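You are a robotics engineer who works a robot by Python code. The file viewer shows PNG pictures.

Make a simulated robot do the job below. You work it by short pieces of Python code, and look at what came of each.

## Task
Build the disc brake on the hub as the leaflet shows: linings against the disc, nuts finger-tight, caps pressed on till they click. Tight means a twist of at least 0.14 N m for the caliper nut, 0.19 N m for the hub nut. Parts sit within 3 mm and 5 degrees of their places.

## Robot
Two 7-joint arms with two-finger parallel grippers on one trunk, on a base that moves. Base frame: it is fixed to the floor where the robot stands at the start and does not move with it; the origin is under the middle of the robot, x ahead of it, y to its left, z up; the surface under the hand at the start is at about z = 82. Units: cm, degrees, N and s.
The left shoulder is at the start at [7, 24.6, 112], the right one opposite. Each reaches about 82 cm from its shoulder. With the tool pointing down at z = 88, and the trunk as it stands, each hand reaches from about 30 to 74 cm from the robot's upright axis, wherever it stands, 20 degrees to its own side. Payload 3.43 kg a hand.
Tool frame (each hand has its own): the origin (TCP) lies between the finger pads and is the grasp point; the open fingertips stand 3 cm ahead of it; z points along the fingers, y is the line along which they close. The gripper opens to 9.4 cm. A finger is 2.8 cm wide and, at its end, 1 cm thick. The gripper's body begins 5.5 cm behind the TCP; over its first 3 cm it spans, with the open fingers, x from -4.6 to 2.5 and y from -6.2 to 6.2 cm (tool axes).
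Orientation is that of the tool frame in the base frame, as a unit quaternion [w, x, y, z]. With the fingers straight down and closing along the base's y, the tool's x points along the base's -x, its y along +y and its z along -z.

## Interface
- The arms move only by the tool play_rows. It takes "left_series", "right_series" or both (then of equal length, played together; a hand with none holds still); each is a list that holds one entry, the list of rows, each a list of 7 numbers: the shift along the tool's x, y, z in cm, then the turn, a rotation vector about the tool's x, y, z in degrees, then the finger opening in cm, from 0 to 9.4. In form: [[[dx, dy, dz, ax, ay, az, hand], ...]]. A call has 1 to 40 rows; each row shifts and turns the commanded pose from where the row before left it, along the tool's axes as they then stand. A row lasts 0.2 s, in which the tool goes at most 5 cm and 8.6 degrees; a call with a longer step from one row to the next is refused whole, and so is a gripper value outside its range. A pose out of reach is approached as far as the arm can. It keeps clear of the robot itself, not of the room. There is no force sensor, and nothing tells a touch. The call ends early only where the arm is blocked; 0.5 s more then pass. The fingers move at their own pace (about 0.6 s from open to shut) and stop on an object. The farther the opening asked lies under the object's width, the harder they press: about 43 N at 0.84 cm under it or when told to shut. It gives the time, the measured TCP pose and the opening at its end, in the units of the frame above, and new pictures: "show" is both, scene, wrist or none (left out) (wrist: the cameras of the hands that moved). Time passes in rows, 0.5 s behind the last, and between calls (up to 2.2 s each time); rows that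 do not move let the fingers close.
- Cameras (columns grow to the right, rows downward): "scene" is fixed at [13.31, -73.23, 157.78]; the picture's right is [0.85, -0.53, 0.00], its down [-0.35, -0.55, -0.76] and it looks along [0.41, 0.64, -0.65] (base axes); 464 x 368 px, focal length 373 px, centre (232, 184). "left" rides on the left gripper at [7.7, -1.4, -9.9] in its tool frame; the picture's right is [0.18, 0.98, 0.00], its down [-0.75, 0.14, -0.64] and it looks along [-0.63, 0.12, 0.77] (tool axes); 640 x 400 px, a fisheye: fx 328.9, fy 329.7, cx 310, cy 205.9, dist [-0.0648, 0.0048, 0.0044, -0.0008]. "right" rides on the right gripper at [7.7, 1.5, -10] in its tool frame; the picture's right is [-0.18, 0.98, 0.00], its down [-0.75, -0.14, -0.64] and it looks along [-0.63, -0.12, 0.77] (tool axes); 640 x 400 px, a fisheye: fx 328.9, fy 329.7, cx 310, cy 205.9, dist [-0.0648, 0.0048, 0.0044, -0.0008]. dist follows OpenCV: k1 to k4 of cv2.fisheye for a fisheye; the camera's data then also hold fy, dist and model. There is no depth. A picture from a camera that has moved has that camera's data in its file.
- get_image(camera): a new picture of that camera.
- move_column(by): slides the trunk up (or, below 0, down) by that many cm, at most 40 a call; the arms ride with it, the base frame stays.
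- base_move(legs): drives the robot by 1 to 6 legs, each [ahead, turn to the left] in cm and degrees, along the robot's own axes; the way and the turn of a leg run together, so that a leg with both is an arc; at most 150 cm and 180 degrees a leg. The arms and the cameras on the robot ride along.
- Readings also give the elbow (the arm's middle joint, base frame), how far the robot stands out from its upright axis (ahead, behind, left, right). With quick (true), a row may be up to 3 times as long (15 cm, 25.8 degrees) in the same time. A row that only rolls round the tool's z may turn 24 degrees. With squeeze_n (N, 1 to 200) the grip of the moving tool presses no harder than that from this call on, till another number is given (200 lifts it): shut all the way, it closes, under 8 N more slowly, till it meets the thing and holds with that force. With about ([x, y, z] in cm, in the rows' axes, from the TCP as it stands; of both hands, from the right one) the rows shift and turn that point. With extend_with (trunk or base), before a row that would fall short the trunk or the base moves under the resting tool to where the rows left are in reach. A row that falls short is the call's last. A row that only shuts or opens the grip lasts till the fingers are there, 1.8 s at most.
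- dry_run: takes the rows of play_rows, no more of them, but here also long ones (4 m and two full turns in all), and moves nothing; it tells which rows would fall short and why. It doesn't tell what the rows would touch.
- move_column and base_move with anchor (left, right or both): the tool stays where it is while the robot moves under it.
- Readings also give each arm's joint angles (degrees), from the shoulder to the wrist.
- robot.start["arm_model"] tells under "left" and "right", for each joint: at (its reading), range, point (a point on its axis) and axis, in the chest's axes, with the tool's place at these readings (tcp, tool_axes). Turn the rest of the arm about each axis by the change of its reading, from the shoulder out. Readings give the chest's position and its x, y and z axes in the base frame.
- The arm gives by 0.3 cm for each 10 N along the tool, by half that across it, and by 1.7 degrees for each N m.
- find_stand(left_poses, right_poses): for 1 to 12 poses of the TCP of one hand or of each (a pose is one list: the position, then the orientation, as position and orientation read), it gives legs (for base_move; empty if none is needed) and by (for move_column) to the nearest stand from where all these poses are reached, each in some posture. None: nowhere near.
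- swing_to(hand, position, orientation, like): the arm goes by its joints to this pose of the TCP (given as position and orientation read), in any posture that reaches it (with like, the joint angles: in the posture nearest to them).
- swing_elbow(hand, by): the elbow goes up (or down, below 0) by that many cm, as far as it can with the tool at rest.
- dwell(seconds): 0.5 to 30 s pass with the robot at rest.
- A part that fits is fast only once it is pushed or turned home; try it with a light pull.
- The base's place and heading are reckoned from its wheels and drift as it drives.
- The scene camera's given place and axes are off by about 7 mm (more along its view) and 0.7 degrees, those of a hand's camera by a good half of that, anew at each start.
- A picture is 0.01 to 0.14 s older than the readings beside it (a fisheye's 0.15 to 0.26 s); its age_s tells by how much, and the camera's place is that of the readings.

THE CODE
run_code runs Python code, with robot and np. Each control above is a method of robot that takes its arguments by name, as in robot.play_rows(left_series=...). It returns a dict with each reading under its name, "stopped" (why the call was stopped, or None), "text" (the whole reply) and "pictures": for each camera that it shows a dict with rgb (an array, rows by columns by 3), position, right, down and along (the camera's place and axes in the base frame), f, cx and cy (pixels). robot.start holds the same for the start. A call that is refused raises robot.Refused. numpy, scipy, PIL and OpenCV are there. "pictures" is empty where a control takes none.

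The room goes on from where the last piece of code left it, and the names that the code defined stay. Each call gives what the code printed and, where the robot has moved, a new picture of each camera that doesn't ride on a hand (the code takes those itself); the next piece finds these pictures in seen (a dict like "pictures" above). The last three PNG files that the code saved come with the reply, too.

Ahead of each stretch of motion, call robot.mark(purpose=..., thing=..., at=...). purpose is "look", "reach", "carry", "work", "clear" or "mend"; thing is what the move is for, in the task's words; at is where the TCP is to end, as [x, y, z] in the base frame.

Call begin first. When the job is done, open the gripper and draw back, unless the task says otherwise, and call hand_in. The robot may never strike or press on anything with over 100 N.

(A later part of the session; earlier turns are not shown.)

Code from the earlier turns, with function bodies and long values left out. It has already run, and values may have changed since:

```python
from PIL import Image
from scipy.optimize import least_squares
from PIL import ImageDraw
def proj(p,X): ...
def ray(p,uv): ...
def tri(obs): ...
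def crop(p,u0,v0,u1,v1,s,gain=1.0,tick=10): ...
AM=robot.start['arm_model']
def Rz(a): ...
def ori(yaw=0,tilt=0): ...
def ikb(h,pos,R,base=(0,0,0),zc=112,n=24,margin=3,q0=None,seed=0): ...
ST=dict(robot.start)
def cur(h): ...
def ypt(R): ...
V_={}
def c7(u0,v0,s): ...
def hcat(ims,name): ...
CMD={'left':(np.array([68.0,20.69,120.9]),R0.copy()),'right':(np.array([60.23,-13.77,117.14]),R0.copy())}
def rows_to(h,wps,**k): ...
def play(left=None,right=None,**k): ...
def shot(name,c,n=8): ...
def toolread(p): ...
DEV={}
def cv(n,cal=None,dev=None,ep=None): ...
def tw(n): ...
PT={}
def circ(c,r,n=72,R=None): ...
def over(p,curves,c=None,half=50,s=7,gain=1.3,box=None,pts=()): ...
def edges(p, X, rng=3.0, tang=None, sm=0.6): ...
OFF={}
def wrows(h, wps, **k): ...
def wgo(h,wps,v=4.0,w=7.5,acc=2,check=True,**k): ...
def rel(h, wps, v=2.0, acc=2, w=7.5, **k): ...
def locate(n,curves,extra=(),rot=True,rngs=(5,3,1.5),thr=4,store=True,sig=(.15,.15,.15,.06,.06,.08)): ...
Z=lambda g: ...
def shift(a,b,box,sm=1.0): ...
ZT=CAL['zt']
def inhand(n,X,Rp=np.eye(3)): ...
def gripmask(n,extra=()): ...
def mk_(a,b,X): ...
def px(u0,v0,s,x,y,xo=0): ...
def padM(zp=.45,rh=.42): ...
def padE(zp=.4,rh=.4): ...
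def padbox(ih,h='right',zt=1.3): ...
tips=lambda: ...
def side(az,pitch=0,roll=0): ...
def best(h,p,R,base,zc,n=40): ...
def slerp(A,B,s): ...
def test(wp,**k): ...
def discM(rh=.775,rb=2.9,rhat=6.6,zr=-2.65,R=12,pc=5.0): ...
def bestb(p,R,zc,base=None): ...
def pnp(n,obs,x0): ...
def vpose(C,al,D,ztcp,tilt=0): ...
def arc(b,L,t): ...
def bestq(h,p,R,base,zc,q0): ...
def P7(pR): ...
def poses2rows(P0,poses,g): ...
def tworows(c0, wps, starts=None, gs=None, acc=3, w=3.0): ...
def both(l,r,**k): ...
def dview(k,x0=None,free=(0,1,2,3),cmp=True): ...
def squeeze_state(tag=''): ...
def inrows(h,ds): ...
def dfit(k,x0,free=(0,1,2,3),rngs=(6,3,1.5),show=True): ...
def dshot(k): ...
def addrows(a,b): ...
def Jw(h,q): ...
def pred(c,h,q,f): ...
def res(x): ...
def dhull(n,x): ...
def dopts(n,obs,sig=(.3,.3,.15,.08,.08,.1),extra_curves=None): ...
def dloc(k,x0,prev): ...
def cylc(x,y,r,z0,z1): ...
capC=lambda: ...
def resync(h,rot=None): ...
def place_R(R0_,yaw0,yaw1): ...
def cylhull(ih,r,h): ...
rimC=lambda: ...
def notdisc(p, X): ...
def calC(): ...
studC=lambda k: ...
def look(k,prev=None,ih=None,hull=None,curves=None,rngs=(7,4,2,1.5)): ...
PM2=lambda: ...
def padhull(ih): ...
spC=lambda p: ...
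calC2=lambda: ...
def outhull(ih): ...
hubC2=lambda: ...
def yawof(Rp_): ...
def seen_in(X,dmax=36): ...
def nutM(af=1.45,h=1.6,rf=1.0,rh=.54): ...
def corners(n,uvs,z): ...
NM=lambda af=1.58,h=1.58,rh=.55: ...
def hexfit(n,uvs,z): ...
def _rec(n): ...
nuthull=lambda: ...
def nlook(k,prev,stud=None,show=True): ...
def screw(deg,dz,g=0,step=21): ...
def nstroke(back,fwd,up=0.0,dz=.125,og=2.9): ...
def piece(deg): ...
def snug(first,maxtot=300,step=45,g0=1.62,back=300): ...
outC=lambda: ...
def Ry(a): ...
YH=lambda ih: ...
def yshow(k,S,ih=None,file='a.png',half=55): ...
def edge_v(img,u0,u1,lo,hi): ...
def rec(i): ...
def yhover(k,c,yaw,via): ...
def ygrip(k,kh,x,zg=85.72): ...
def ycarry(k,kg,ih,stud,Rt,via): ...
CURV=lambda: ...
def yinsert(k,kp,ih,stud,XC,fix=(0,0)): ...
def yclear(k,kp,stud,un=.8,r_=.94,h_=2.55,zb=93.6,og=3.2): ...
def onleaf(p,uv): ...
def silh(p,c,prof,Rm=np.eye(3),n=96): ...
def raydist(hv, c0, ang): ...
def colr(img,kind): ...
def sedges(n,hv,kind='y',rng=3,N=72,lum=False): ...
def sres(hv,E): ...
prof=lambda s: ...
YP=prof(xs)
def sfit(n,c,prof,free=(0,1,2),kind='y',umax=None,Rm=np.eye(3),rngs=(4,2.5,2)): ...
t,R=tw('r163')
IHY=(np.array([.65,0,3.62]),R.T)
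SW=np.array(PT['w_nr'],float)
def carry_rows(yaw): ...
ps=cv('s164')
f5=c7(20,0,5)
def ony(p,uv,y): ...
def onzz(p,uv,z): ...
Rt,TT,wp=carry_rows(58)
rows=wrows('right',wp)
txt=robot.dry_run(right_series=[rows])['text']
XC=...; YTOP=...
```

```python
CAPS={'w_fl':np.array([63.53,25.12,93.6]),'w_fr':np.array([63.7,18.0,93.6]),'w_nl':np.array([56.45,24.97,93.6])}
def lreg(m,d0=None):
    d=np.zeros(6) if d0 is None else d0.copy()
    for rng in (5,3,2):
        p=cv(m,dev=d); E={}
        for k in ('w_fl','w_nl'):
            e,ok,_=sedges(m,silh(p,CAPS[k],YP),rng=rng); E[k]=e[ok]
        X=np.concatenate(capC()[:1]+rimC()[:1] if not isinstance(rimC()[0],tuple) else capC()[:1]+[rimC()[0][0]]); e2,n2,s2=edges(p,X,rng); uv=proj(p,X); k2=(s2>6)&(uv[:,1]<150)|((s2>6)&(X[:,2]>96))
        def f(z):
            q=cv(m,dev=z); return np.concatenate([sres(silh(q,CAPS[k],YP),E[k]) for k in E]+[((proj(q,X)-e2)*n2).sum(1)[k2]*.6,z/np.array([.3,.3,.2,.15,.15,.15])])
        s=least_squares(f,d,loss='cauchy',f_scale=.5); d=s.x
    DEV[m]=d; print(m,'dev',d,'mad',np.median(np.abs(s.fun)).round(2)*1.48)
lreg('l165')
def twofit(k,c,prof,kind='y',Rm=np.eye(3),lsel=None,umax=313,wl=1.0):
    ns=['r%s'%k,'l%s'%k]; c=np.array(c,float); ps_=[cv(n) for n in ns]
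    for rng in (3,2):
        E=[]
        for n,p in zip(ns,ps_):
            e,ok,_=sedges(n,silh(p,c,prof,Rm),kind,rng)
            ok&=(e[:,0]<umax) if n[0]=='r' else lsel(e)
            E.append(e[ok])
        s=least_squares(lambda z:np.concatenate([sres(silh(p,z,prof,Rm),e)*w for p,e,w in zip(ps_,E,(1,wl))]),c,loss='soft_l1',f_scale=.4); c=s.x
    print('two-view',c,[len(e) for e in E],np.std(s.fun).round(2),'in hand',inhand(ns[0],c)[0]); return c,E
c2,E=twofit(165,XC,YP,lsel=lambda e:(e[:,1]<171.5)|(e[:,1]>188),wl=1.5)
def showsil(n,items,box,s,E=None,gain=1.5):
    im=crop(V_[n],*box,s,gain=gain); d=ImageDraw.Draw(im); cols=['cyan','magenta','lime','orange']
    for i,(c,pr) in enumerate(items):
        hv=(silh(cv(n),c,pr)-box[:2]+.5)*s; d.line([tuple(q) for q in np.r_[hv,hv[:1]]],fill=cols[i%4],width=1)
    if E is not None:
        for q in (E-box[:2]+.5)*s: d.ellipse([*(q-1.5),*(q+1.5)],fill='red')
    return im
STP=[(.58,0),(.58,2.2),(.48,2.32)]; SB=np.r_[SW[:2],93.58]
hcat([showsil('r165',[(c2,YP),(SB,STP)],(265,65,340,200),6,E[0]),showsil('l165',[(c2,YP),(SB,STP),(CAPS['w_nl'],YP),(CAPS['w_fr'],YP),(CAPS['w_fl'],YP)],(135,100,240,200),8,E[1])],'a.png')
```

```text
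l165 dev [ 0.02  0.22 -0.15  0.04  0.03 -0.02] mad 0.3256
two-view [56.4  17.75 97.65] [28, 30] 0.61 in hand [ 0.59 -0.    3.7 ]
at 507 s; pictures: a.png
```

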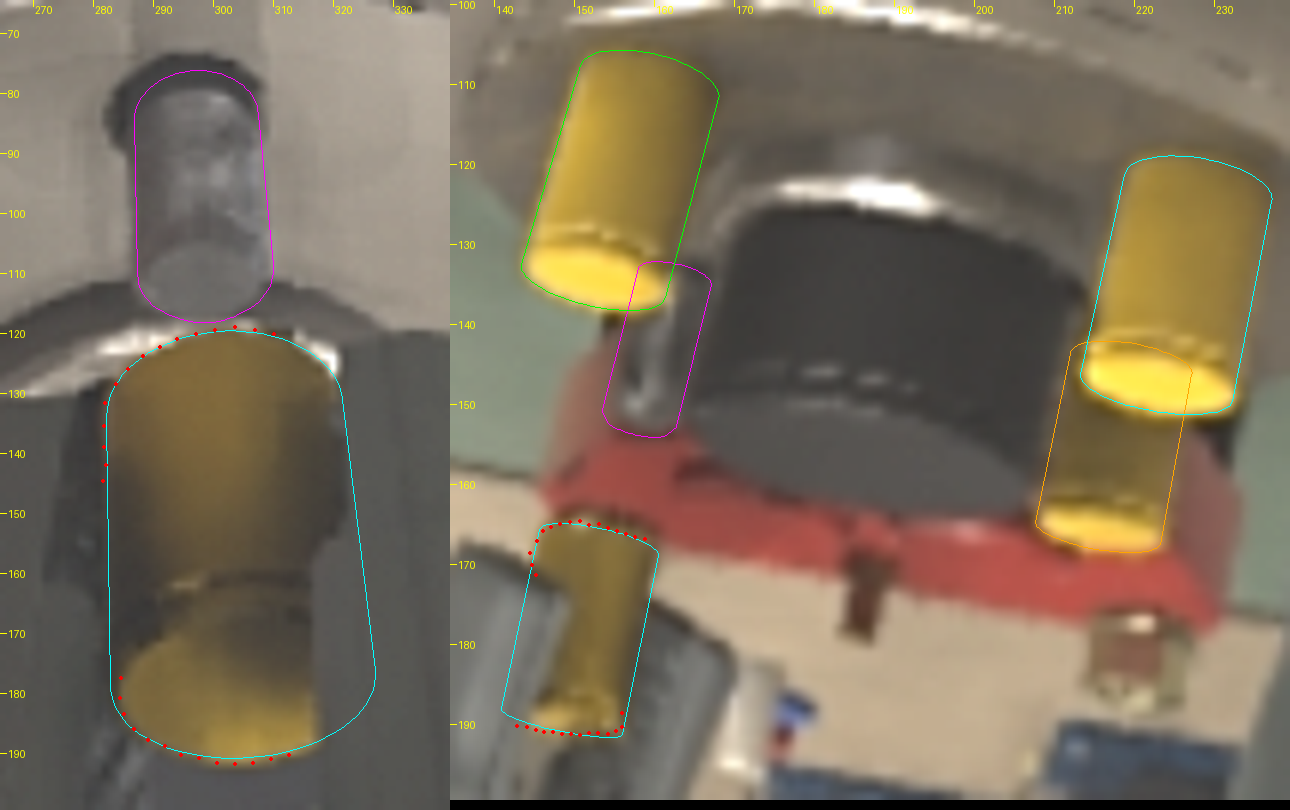

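```python
IHY=(np.array([.60,0,3.68]),IHY[1])
r=rel('right',[((.21,.10,-1.2),0,.7)])
def look2(k,kp,ih,hull):
    n='r%s'%k; m='l%s'%k; shot(n,'right'); DEV[n]=DEV['r%s'%kp].copy(); shot(m,'left'); DEV[m]=DEV['l165'].copy(); V_[m]['_tr']=toolread(V_['l165'])
    t,R=locate(n,CURV()+YTOP(),extra=[] if hull is None else [hull],rngs=(6,4,2,1.5),sig=(.3,.3,.2,.06,.06,.15))
    if ih is None: return t,R
    X=t+R@ih[0]; print('part',X,'axis',(R@ih[1])[:,2].round(3)); return X
XC=look2(166,165,IHY,YH(IHY)); print('corr',SW-XC)
hcat([showsil('r166',[(XC,YP),(SB,STP)],(265,65,340,200),6),showsil('l166',[(XC,YP),(SB,STP)],(135,125,185,192),12)],'a.png')
```

```text
right cmd [56.68 17.52 99.84] meas-cmd [-0.28  0.05  0.14] rot [-0.15 -0.17 -0.2 ] gap 1.81 q [109.  -1.  67. 125. -92. -63.  93.] chest z 125.87
r166 tool [56.25 17.4  99.97] [58.19 19.86 -0.14] dev [0.   0.06 0.01 0.02 0.07 0.29] n 151 mad 0.45 | tool-cmd [-0.44 -0.13  0.14] [-0.2   0.    0.18]
part [56.62 17.97 96.31] axis [-0.  0.  1.]
corr [-0.02 -0.13 -0.41]
at 508 s; pictures: scene, a.png
```

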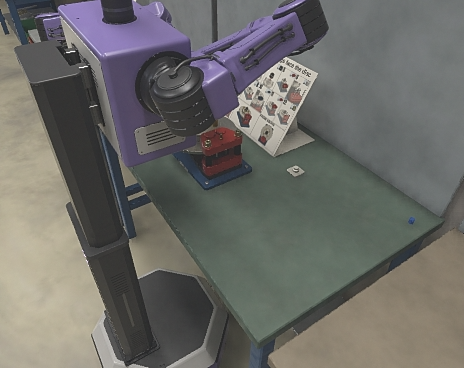

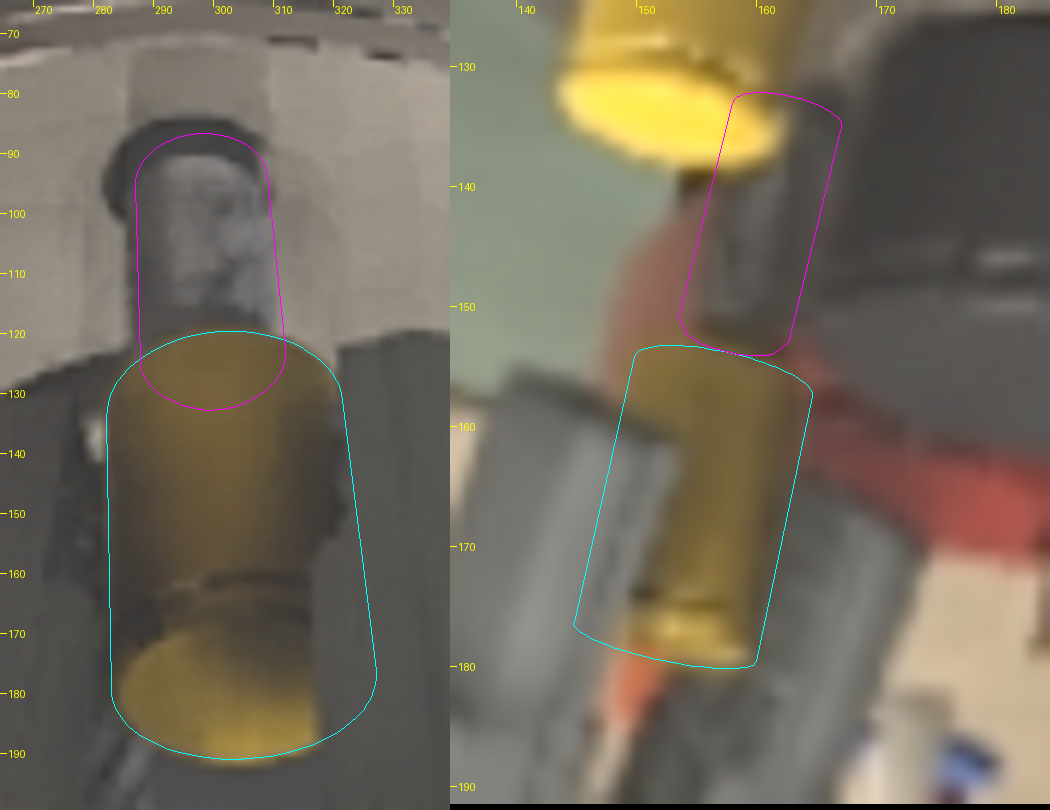

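```python
lag0=cur('right')[0][2]-CMD['right'][0][2]; dz=XC[2]-94.3
r=rel('right',[((.08,-.13,-.15),0,.3),((.08,-.13,-dz),0,.6)])
lag=cur('right')[0][2]-CMD['right'][0][2]
if lag-lag0<.3 and not r['stopped']:
    robot.mark(purpose='work',thing='yellow cap',at=[float(a) for a in CMD['right'][0]-[0,0,.7]])
    r=rel('right',[((0,0,-.7),0,.4),((.07,.11,-1.7),0,.4)])
    print('load cm',cur('right')[0][2]-CMD['right'][0][2]-lag)
XC=look2(167,166,IHY,YH(IHY))
hcat([showsil('r167',[(XC,YP),(SB,STP)],(265,65,340,200),6),showsil('l167',[(XC,YP),(np.r_[SW[:2],93.6],YP)],(135,115,185,182),12)],'a.png')
```

```text
right cmd [56.76 17.39 97.83] meas-cmd [-0.2 -0.   0.1] rot [-0.09  0.01 -0.32] gap 1.81 q [106.  -2.  65. 124. -96. -63.  94.] chest z 125.88
right cmd [56.83 17.5  96.13] meas-cmd [-0.38 -0.09  1.17] rot [ 0.23 -0.37 -0.14] gap 1.81 q [105.  -3.  64. 123. -98. -62.  95.] chest z 126.04
load cm 1.0699999999999932
r167 tool [56.31 17.23 97.25] [58.25 20.34 -0.13] dev [-0.05  0.05 -0.04  0.04  0.09  0.26] n 132 mad 0.37 | tool-cmd [-0.52 -0.28  1.12] [ 0.22 -0.25  0.23]
part [56.69 17.83 93.59] axis [-0.01 -0.    1.  ]
at 511 s; pictures: scene, a.png
```

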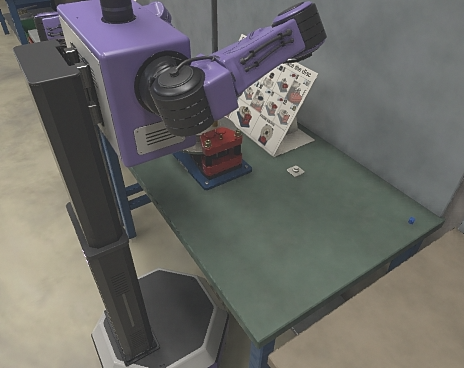

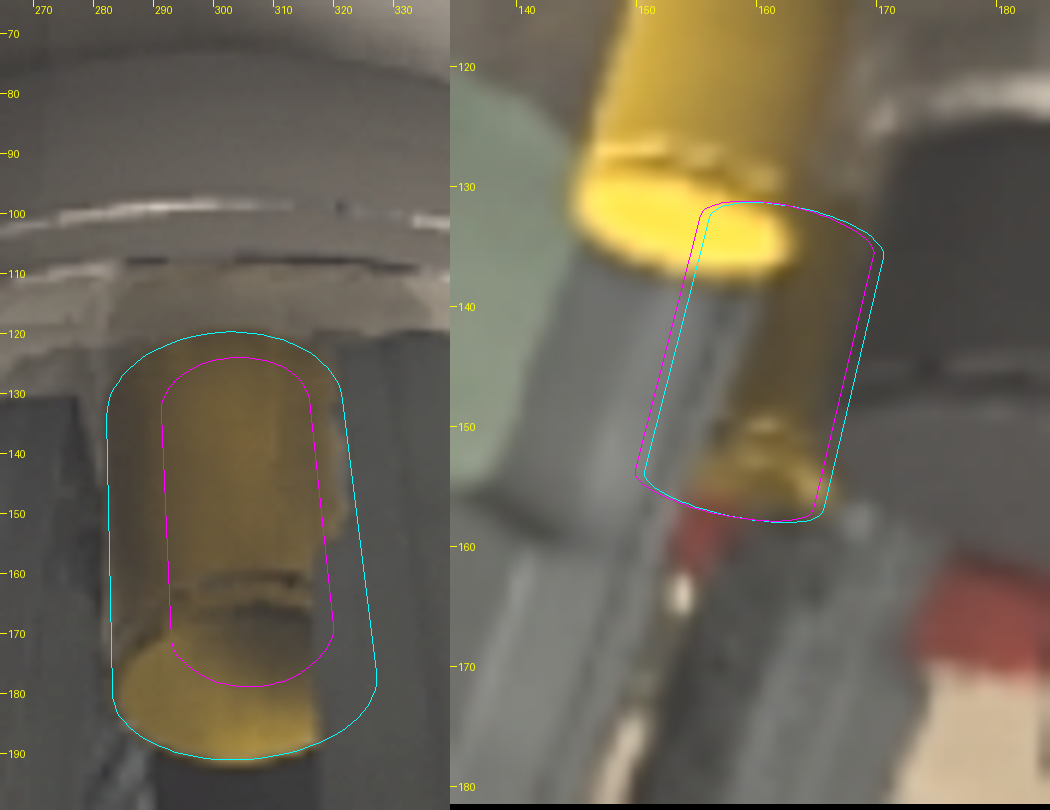

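```python
robot.mark(purpose='clear',thing='yellow cap',at=[float(a) for a in CMD['right'][0]+[-.5,-.8,4]])
Rc=CMD['right'][1]; st=lambda d,g:[[*[float(a) for a in Rc.T@np.array(d,float)],0,0,0,g]]
r=play(right=st([-.03,-.05,.4],0)+st([-.03,-.05,.4],0)+Z(3.2)+st([-.1,-.15,.9],3.2)+st([-.2,-.3,1.6],3.4)+st([-.1,-.15,.8],3.4))
CAPS['w_nr']=np.r_[SW[:2],93.6]
look2(168,167,None,None)
c,e=sfit('r168',CAPS['w_nr'],YP,free=(0,1))
hcat([showsil('r168',[(c,YP)],(260,65,345,185),6),showsil('l168',[(c,YP),(CAPS['w_nl'],YP),(CAPS['w_fr'],YP),(CAPS['w_fl'],YP)],(135,100,240,190),8)],'b.png')
RB=ori(-8,15); BL=np.array([94.2,-38.4,ZT])
GB=BL+[0,0,1.15]-2.55*RB[:,2]; print(GB)
robot.mark(purpose='reach',thing='blue cap',at=[float(a) for a in GB])
r=wgo('right',[((57,14,103.8),ori(55,20),3.4),((70,-8,102),ori(25,17),3.6),(GB-9*RB[:,2]+[-1.5,2,0],RB,3.8),(GB-4*RB[:,2],RB,3.8,2.5)])
shot('r169','right'); DEV['r169']=np.zeros(6)
crop(V_['r169'],255,55,355,155,8,gain=1.8).save('a.png'); print(proj(cv('r169'),BL+[0,0,.75]),tw('r169')[0])
```

```text
right cmd [ 56.37  16.8  100.23] meas-cmd [-0.21  0.01  0.04] rot [-0.16 -0.18 -0.1 ] gap 3.38 q [109.   0.  68. 127. -92. -64.  93.] chest z 125.76
r168 tool [ 56.    16.69 100.2 ] [58.28 19.9  -0.18] dev [ 0.01  0.07 -0.08 -0.01  0.03  0.24] n 160 mad 0.35 | tool-cmd [-0.37 -0.11 -0.03] [-0.19 -0.05  0.25]
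r168 fit [56.65 17.83 93.6 ] n 67 sd 0.32 in hand [1.01 0.07 6.65]
[ 93.55 -38.31  85.55]
right cmd [ 92.72 -38.06  89.62] meas-cmd [-0.29  0.08  0.26] rot [ 0.07 -0.19  0.09] gap 3.71 q [ 94.  49.  49.  64. -61. -50.  32.] chest z 125.71
[304.69 111.42] [ 92.4  -38.18  89.83]
at 518 s; pictures: scene, b.png, a.png
```

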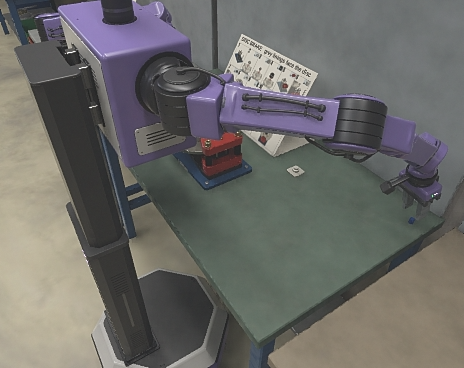

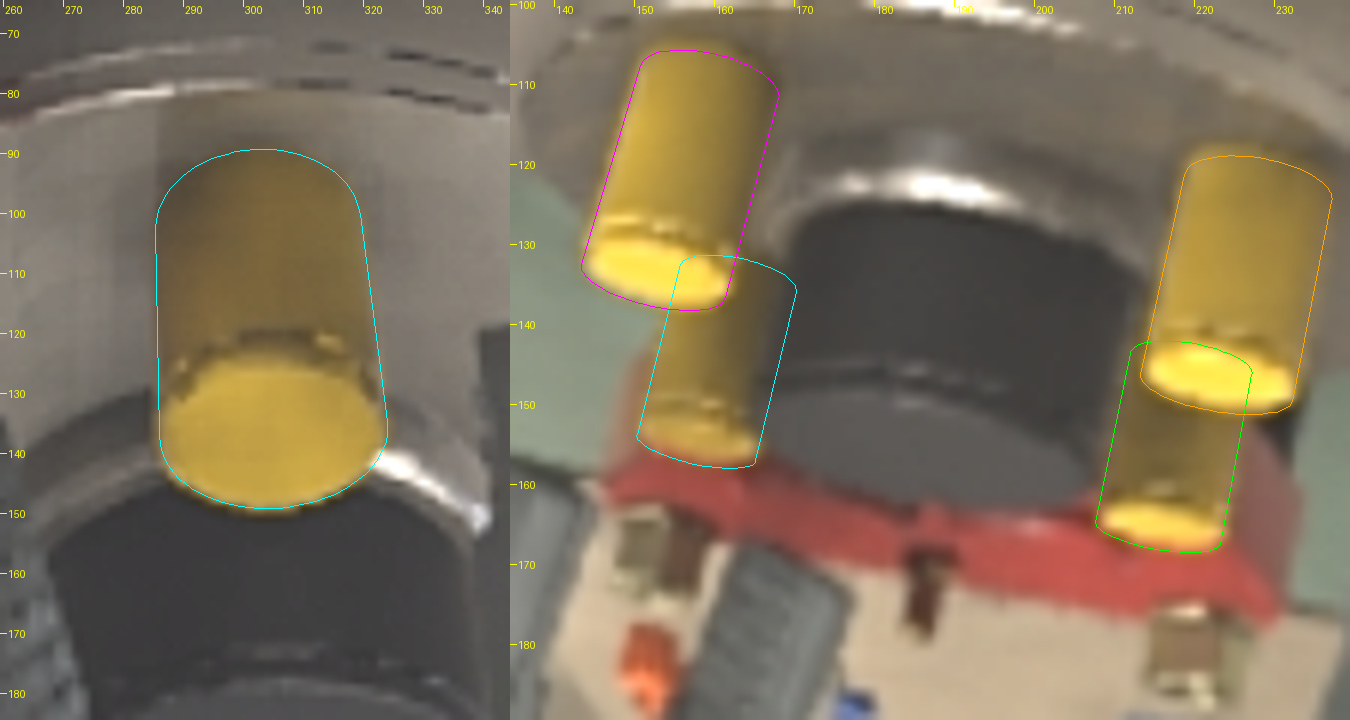

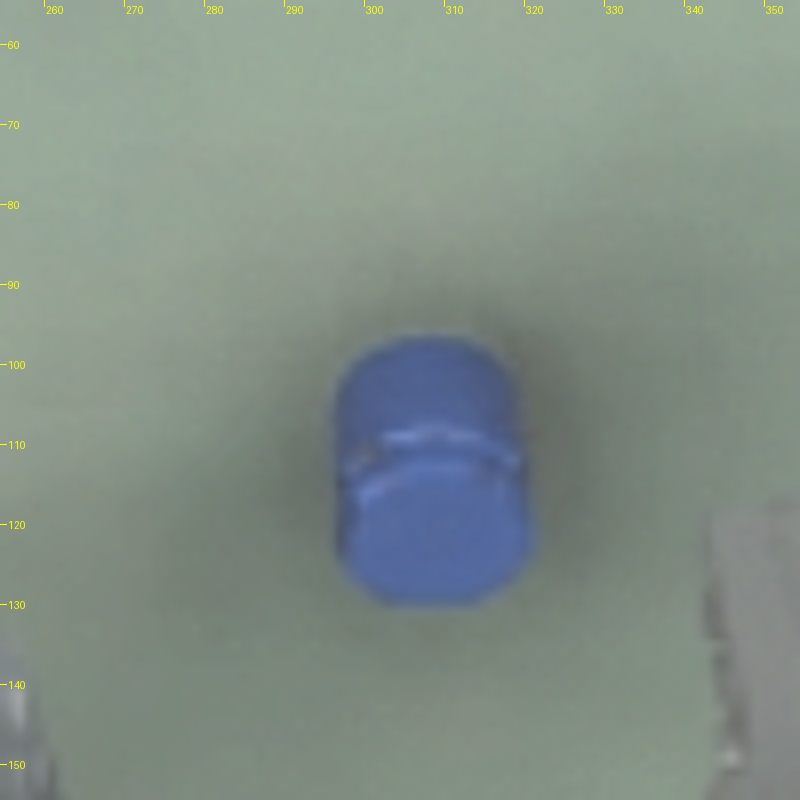

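```python
p=cv('r169'); z=np.array([94.3,-38.2,.66,1.5]); zb=82.02
for rng in (5,3,2):
    e,ok,_=sedges('r169',silh(p,np.r_[z[:2],zb],[(z[2],0),(z[2],z[3])]),'b',rng)
    s=least_squares(lambda w:sres(silh(p,np.r_[w[:2],zb],[(w[2],0),(w[2],w[3])]),e[ok]),z,loss='soft_l1',f_scale=.4); z=s.x
print(z,np.std(s.fun)); BP=[(z[2],0),(z[2],z[3])]; BC=np.r_[z[:2],zb]
print('in hand',inhand('r169',BC+[0,0,1.1])[0])
# the nipple in earlier pictures
NP=np.array([60.40,8.37,96.75]); ims=[showsil('r169',[(BC,BP)],(285,85,335,140),8)]
for n in [k for k in V_ if k[0]=='r' and k[1:].isdigit() and 118<=int(k[1:])<=168 and k in DEV]:
    q=cv(n); uv=proj(q,NP); d=np.linalg.norm(q['position']-NP)
    if 20<uv[0]<620 and 20<uv[1]<300 and d<24 and gripmask(n)[int(uv[1]),int(uv[0])]: print(n,uv.round(),round(d,1),((NP-q['position'])/d).round(2),np.abs(DEV[n]).max().round(2))
hcat(ims,'a.png')
```

```text
[ 94.34 -38.23   0.67   1.51] 0.24327766879542886
in hand [-0.09  0.21  6.99]
r118 [336. 116.] 17.7 [-0.41 -0.02 -0.91] 0.22
r122 [194. 153.] 16.5 [-0.41 -0.4  -0.82] 0.03
r123 [192. 164.] 15.6 [-0.43 -0.43 -0.8 ] 0.13
r124 [187. 156.] 15.1 [-0.41 -0.44 -0.8 ] 0.12
r125 [186. 158.] 15.0 [-0.42 -0.43 -0.8 ] 0.14
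r126 [185. 159.] 14.9 [-0.42 -0.44 -0.8 ] 0.18
r127 [421. 172.] 15.0 [-0.28  0.56 -0.78] 0.05
r128 [185. 155.] 15.0 [-0.41 -0.43 -0.8 ] 0.16
r129 [213.  88.] 13.1 [-0.03 -0.41 -0.91] 0.09
r134 [410. 130.] 15.7 [ 0.31 -0.42 -0.85] 0.16
r135 [411. 130.] 15.7 [ 0.31 -0.42 -0.85] 0.17
r136 [416. 139.] 14.8 [ 0.32 -0.45 -0.83] 0.31
r137 [418. 150.] 14.8 [ 0.36 -0.45 -0.82] 0.16
r138 [422. 153.] 14.8 [ 0.37 -0.45 -0.81] 0.17
r139 [421. 158.] 14.5 [ 0.37 -0.46 -0.81] 0.23
r152 [171. 231.] 21.1 [ 0.05 -0.76 -0.65] 0.19
r153 [157. 268.] 19.0 [ 0.05 -0.83 -0.55] 0.22
r154 [168. 233.] 20.9 [ 0.04 -0.76 -0.64] 0.2
r165 [101.  78.] 16.1 [ 0.7  -0.04 -0.71] 0.15
r166 [87. 91.] 15.0 [ 0.74 -0.06 -0.68] 0.29
r167 [ 65. 140.] 13.2 [ 0.83 -0.05 -0.55] 0.26
r168 [99. 98.] 15.3 [ 0.74 -0.01 -0.68] 0.24
at 518 s; pictures: a.png
```

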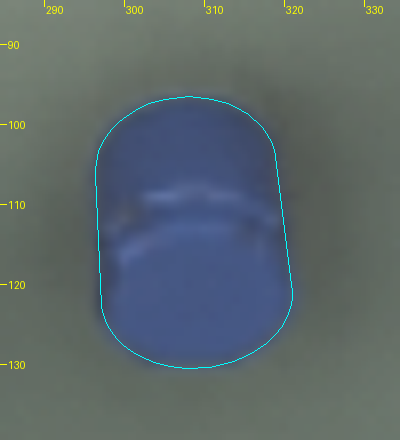

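```python
ims=[]
NPP=[(.33,0),(.33,1.25)]
for n in ['r124','r127','r135','r138','r165','r168']:
    q=cv(n); u,v=proj(q,NP-[0,0,.7]).round().astype(int)
    ims.append(over(q,[circ(NP,.33,20),circ([NP[0],NP[1],95.47],.33,20),circ([NP[0],NP[1],95.07],.6,24)],box=(u-27,v-27,u+27,v+27),s=8,gain=1.9))
hcat(ims[:3],'a.png'); hcat(ims[3:],'b.png')
q=cv('l165'); u,v=proj(q,NP-[0,0,.7]).round().astype(int)
over(q,[circ(NP,.33,20),circ([NP[0],NP[1],95.47],.33,20),circ([NP[0],NP[1],95.07],.6,24)],box=(u-14,v-14,u+14,v+14),s=20,gain=1.6).save('c.png')
```

```text
at 518 s; pictures: a.png, b.png, c.png
```

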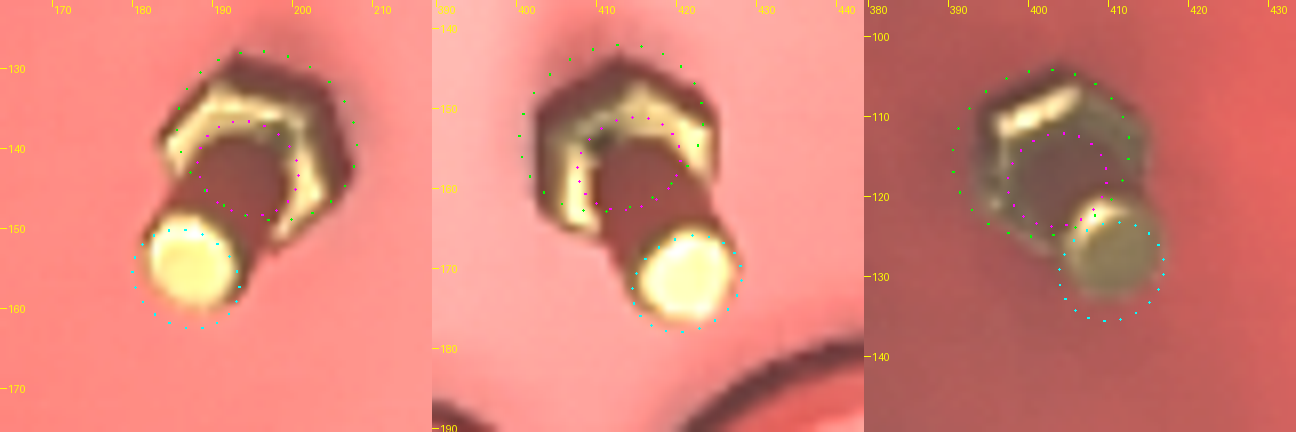

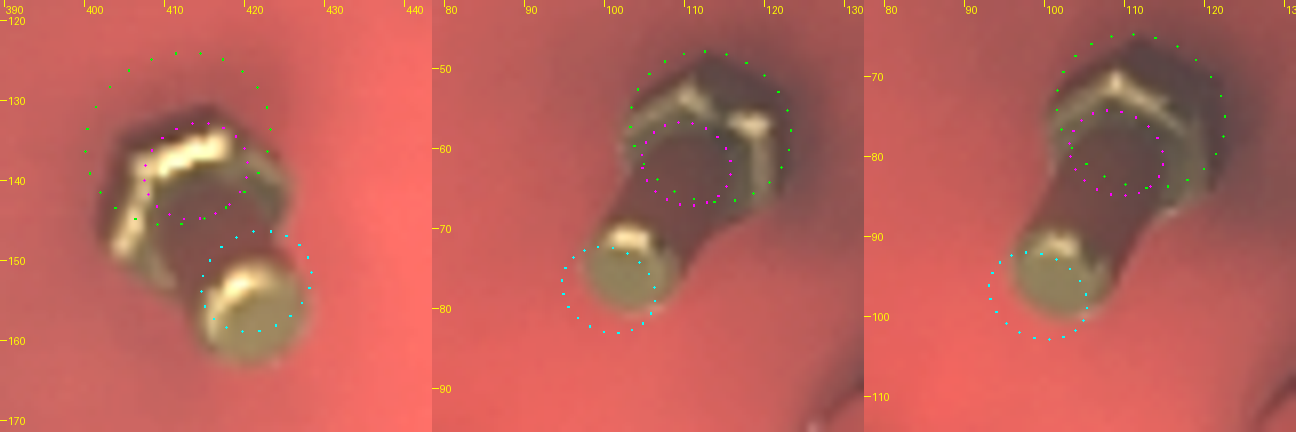

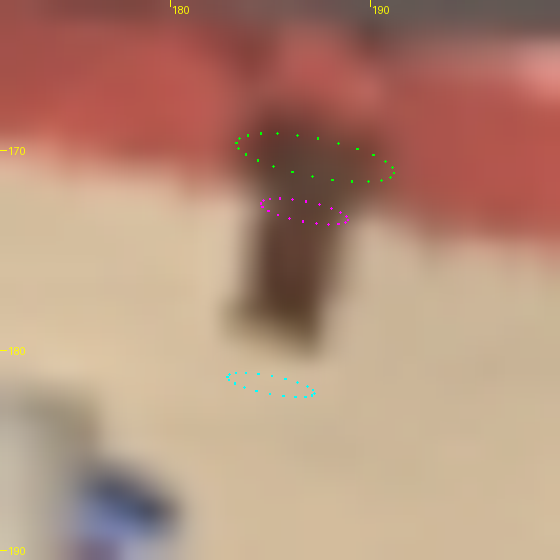

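```python
obs={'r124':(187.3,154),'r127':(421,170.8),'r135':(410.5,126.3),'r165':(103.3,74.8),'r168':(102,94.3),'l165':(185.2,179)}
s=least_squares(lambda X:np.concatenate([proj(cv(n),X)-uv for n,uv in obs.items()]),NP); NP=s.x; print(NP,s.fun.round(1))
t,R=tw('r169'); d=np.r_[BC[:2],83.15]-2.55*R[:,2]-t; p,Rc=CMD['right']; print(d)
r=play(right=rows_to('right',[(p+d,Rc,2.6,1.6)],acc=2)+Z(0),squeeze_n=200)
n='r170'; shot(n,'right'); DEV[n]=np.zeros(6); print(tw(n)[0])
c,e=sfit(n,BC,BP,free=(0,1),kind='b',umax=311,rngs=(7,4,2)); c3,e3=sfit(n,c,BP,kind='b',umax=311)
hcat([showsil(n,[(c,BP),(c3,BP)],(270,105,340,180),10,e,gain=2)],'a.png')
```

```text
[60.38  8.42 96.54] [ 0.  -0.8 -0.5 -0.4 -1.4  0.3 -0.2  0.5 -0.1  0.4 -0.   1.2]
[ 1.28  0.04 -4.22]
right cmd [ 94.   -38.01  85.4 ] meas-cmd [-0.12  0.06  0.15] rot [-0.02  0.04 -0.04] gap 1.3 q [ 85.  43.  51.  52. -55. -47.  25.] chest z 125.71
[ 93.75 -38.17  85.58]
r170 fit [ 94.39 -38.27  82.02] n 26 sd 0.42 in hand [ 0.3  -0.01  3.61]
r170 fit [ 94.22 -38.2   82.2 ] n 27 sd 0.38 in hand [0.43 0.03 3.39]
at 520 s; pictures: scene, a.png
```

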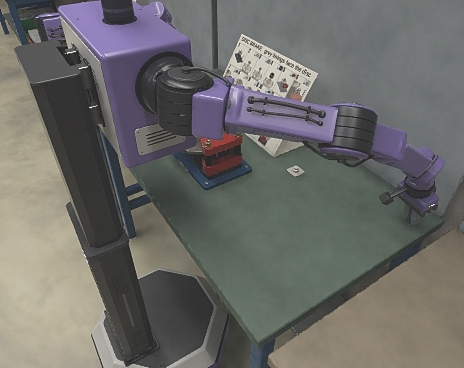

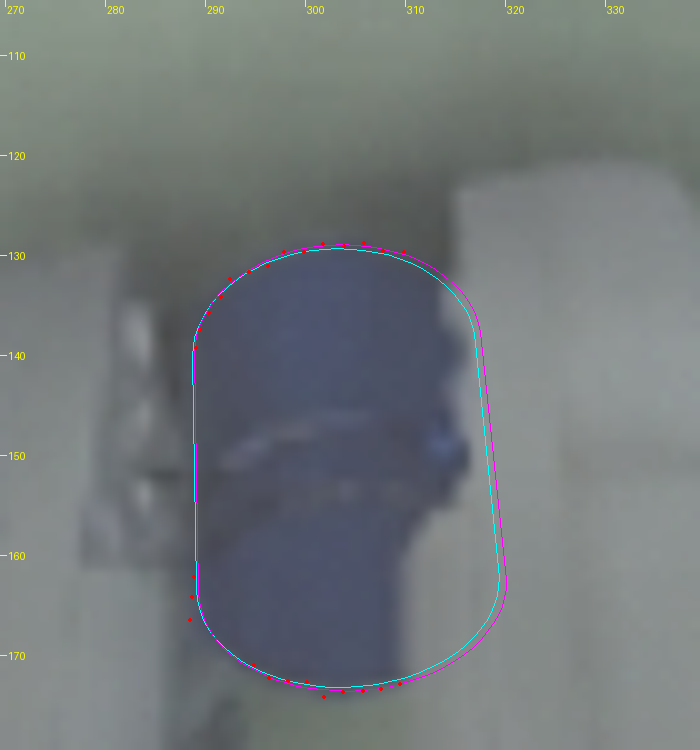

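```python
t,R=tw('r170'); IHB=(np.array([.35,0,3.53]),R.T); BH=lambda ih:cylhull(ih,.72,1.55)
Rt=Rz(56-ypt(R)[0])@R; TT=NP+[0,0,1.0]-Rt@IHB[0]; print(TT)
OFF['right']=(np.array([-.38,-.15,.15]),OFF['right'][1])
robot.mark(purpose='carry',thing='blue cap',at=[float(TT[0]),float(TT[1]),float(TT[2]-2.1)])
r=wgo('right',[(t+[-.8,0,3],None,0,2.5),((76,-16,101),Rz(22-ypt(R)[0])@R,0),(TT+[1.5,-3,3.2],Rt,0),(TT,Rt,0,1.5)])
if r is not None:
    YTOP=lambda:[circ(CAPS[k]+[0,0,2.61],.93,24) for k in CAPS]
    DEV['r170']=np.zeros(6)
    XC=look2(171,170,IHB,BH(IHB)); lreg('l171',DEV['l165']); print('corr',NP-XC)
    NB=np.r_[NP[:2],95.4]; NPR=[(.35,0),(.35,NP[2]-95.4-.06),(.3,NP[2]-95.4)]
    hcat([showsil('r171',[(XC,BP),(NB,NPR)],(270,80,335,180),8,gain=1.9),showsil('l171',[(XC,BP),(NB,NPR)],(165,162,205,212),16)],'a.png')
    over(cv('r171'),CURV()+YTOP(),box=(120,0,520,300),s=3,gain=1.3).save('b.png')
```

```text
[ 60.06   7.94 101.04]
right cmd [ 60.44   8.09 100.89] meas-cmd [-0.27  0.09 -0.03] rot [0.   0.07 0.02] gap 1.29 q [114.  18.  61. 134. -87. -60.  79.] chest z 125.96
r171 tool [ 60.04   8.05 100.83] [56.36 15.06 -0.03] dev [-0.04  0.07  0.   -0.01 -0.    0.31] n 182 mad 0.34 | tool-cmd [-0.4  -0.04 -0.06] [-0.09  0.05  0.39]
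part [60.37  8.53 97.33] axis [-0.  0.  1.]
l171 dev [ 0.43 -0.09  0.09  0.8   0.36 -1.07] mad 0.35519999999999996
corr [ 0.01 -0.11 -0.79]
at 525 s; pictures: scene, a.png, b.png
```

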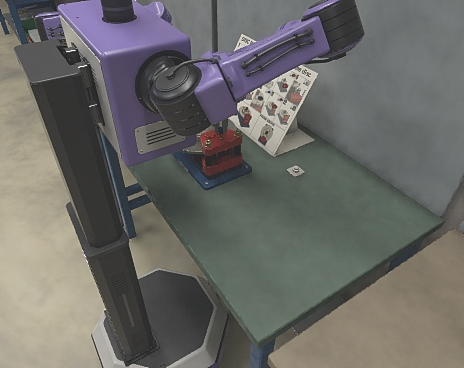

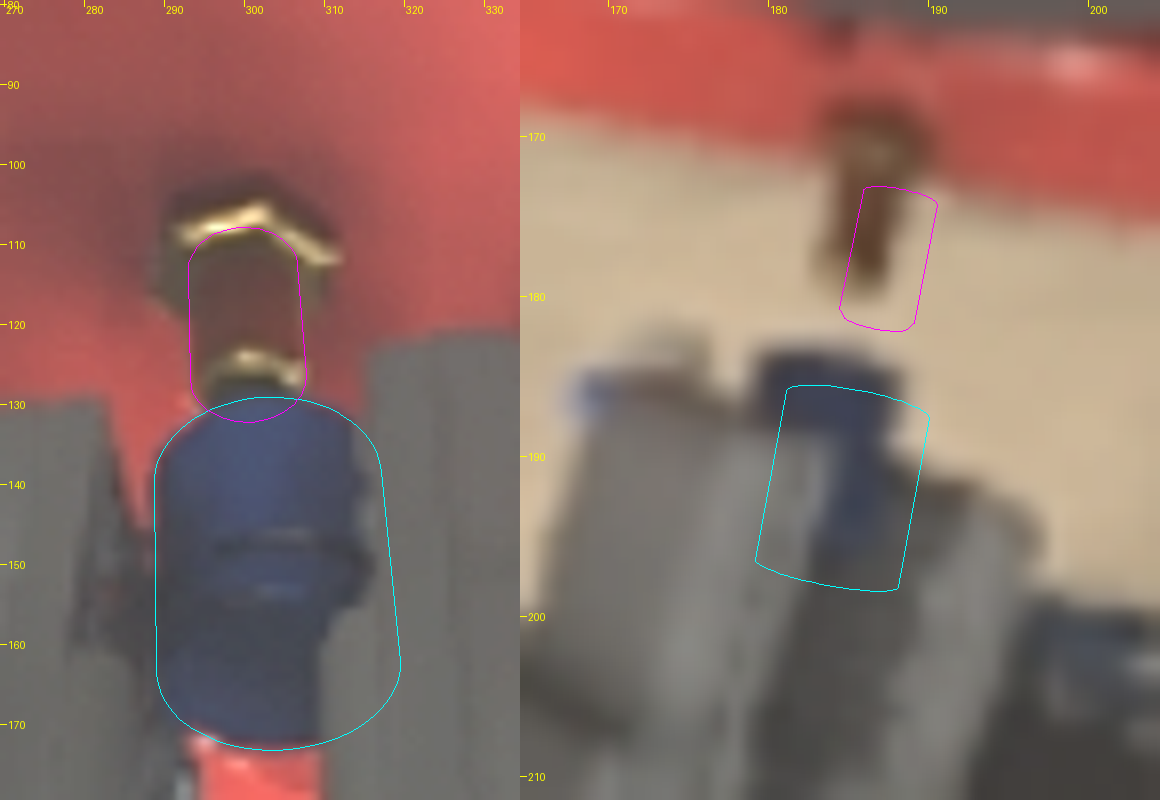

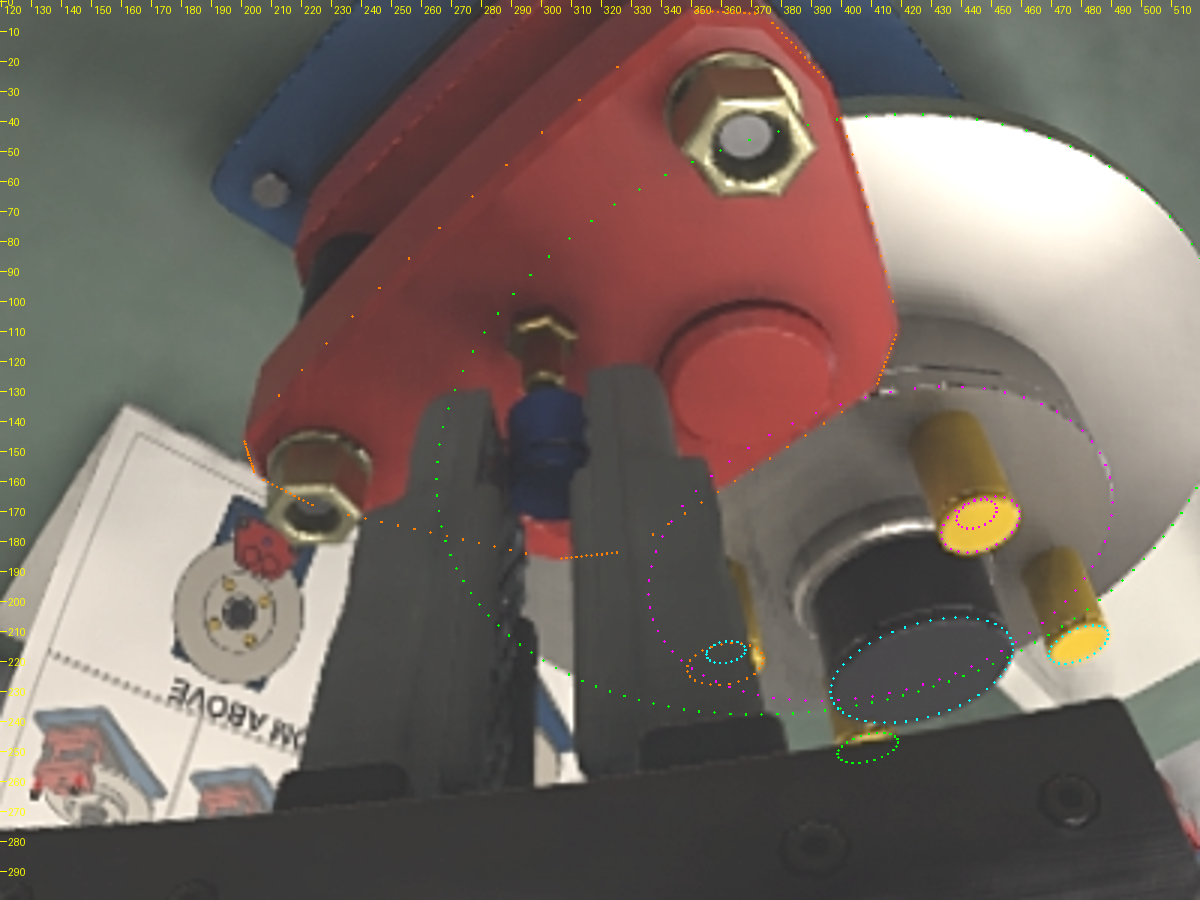

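```python
lag0=cur('right')[0][2]-CMD['right'][0][2]; dz=XC[2]-95.9
r=rel('right',[((.03,-.11,-.35),0,.4),((.03,-.11,-dz),0,.45)])
lag=cur('right')[0][2]-CMD['right'][0][2]
X2=look2(172,171,IHB,BH(IHB))
ims=[showsil('r172',[(X2,BP),(NB,NPR)],(270,95,335,180),7,gain=1.9),crop(V_['l172'],168,160,202,197,16,gain=1.5)]
if lag-lag0<.3 and not r['stopped']:
    robot.mark(purpose='work',thing='blue cap',at=[float(a) for a in CMD['right'][0]-[0,0,.5]])
    r=rel('right',[((0,0,-.5),0,.3),((.05,.07,-1.45),0,.35)])
    print('load cm',cur('right')[0][2]-CMD['right'][0][2]-lag)
    X3=look2(173,172,IHB,BH(IHB))
    hcat([showsil('r173',[(X3,BP),(NB,NPR)],(270,95,335,180),7,gain=1.9),crop(V_['l173'],168,160,202,197,16,gain=1.5)],'b.png')
hcat(ims,'a.png')
```

```text
right cmd [60.47  7.98 99.46] meas-cmd [-0.22  0.12  0.05] rot [0.   0.07 0.02] gap 1.29 q [112.  17.  59. 134. -90. -60.  80.] chest z 125.96
r172 tool [60.1   7.93 99.54] [56.44 15.08 -0.05] dev [-0.04  0.   -0.01 -0.03 -0.03  0.38] n 168 mad 0.38 | tool-cmd [-0.37 -0.05  0.08] [-0.08  0.03  0.46]
part [60.42  8.41 96.04] axis [-0.  0.  1.]
right cmd [60.52  8.05 98.01] meas-cmd [-0.37 -0.04  1.09] rot [ 0.32 -0.53 -0.03] gap 1.29 q [111.  17.  59. 134. -92. -60.  81.] chest z 125.94
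load cm 1.039999999999992
r173 tool [60.07  7.96 99.02] [56.46 15.63 -0.23] dev [ 0.08  0.19 -0.04 -0.    0.01  0.32] n 159 mad 0.41 | tool-cmd [-0.45 -0.09  1.01] [ 0.28 -0.43  0.44]
part [60.43  8.46 95.53] axis [-0.01 -0.01  1.  ]
at 528 s; pictures: scene, b.png, a.png
```

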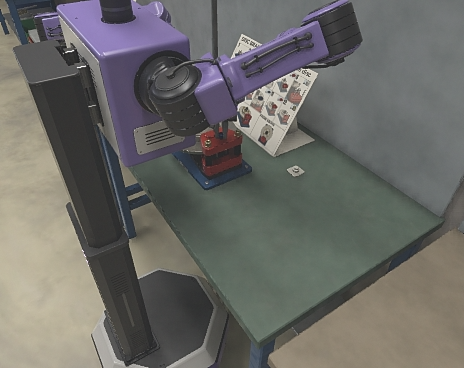

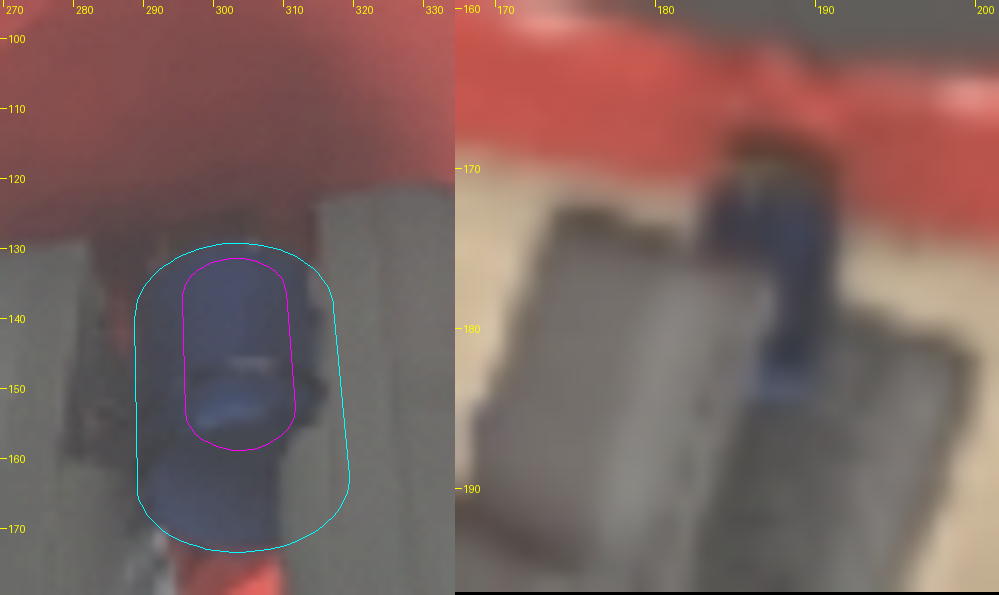

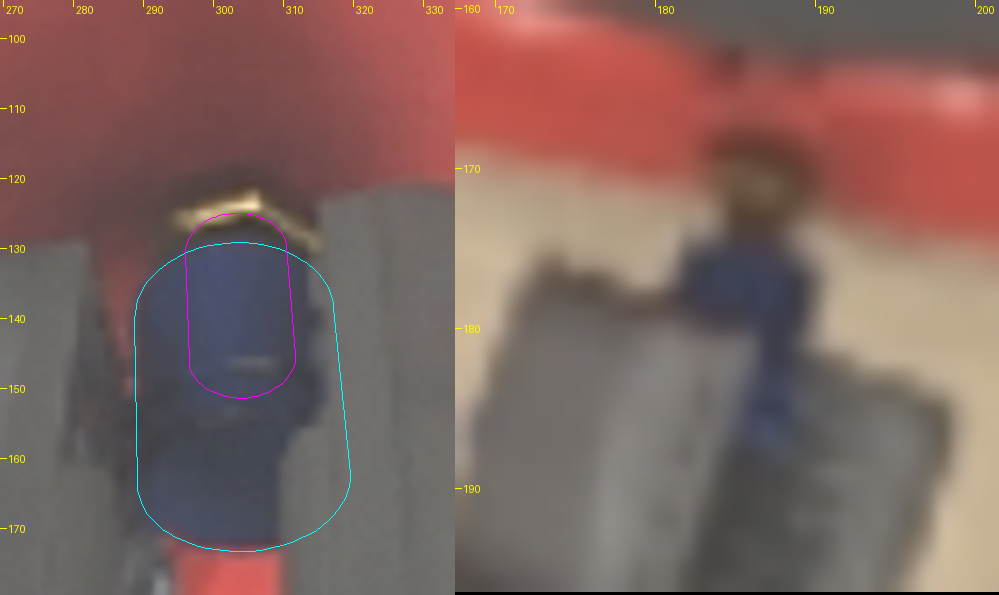

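```python
robot.mark(purpose='clear',thing='blue cap',at=[float(a) for a in CMD['right'][0]+[-.4,-.6,4]])
Rc=CMD['right'][1]; st=lambda d,g:[[*[float(a) for a in Rc.T@np.array(d,float)],0,0,0,g]]
r=play(right=st([-.025,-.035,.42],0)+st([-.025,-.035,.42],0)+Z(3.0)+st([-.1,-.15,.9],3.2)+st([-.2,-.3,1.6],3.8)+st([-.1,-.15,.8],4.4))
look2(174,173,None,None)
c,e=sfit('r174',np.r_[NP[:2],95.5],BP,free=(0,1),kind='b')
# left camera: shift it onto the two nuts / nipple by the yellow caps seen in l165
print('left image shift',shift(V_['l165']['rgb'],V_['l174']['rgb'],(205,110,245,160)))
hcat([showsil('r174',[(c,BP)],(270,70,340,160),8,gain=1.7),crop(V_['l174'],168,158,204,194,18,gain=1.5),crop(V_['l165'],168,158,204,194,18,gain=1.5)],'a.png')
Image.fromarray(V_['r174']['rgb']).resize((1280,800),Image.BICUBIC).save('b.png')
```

```text
right cmd [ 60.07   7.38 102.15] meas-cmd [-0.28  0.26  0.08] rot [-0.06 -0.09  0.1 ] gap 4.39 q [116.  20.  62. 136. -84. -61.  78.] chest z 125.81
r174 tool [ 59.73   7.47 101.87] [56.48 15.08 -0.13] dev [ 0.03  0.13 -0.41  0.01  0.    0.3 ] n 207 mad 0.39 | tool-cmd [-0.34  0.09 -0.29] [-0.13 -0.04  0.49]
r174 fit [60.44  8.48 95.5 ] n 72 sd 0.24 in hand [ 0.47 -0.02  6.47]
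left image shift [ 0.22 -0.77]
at 530 s; pictures: scene, a.png, b.png
```

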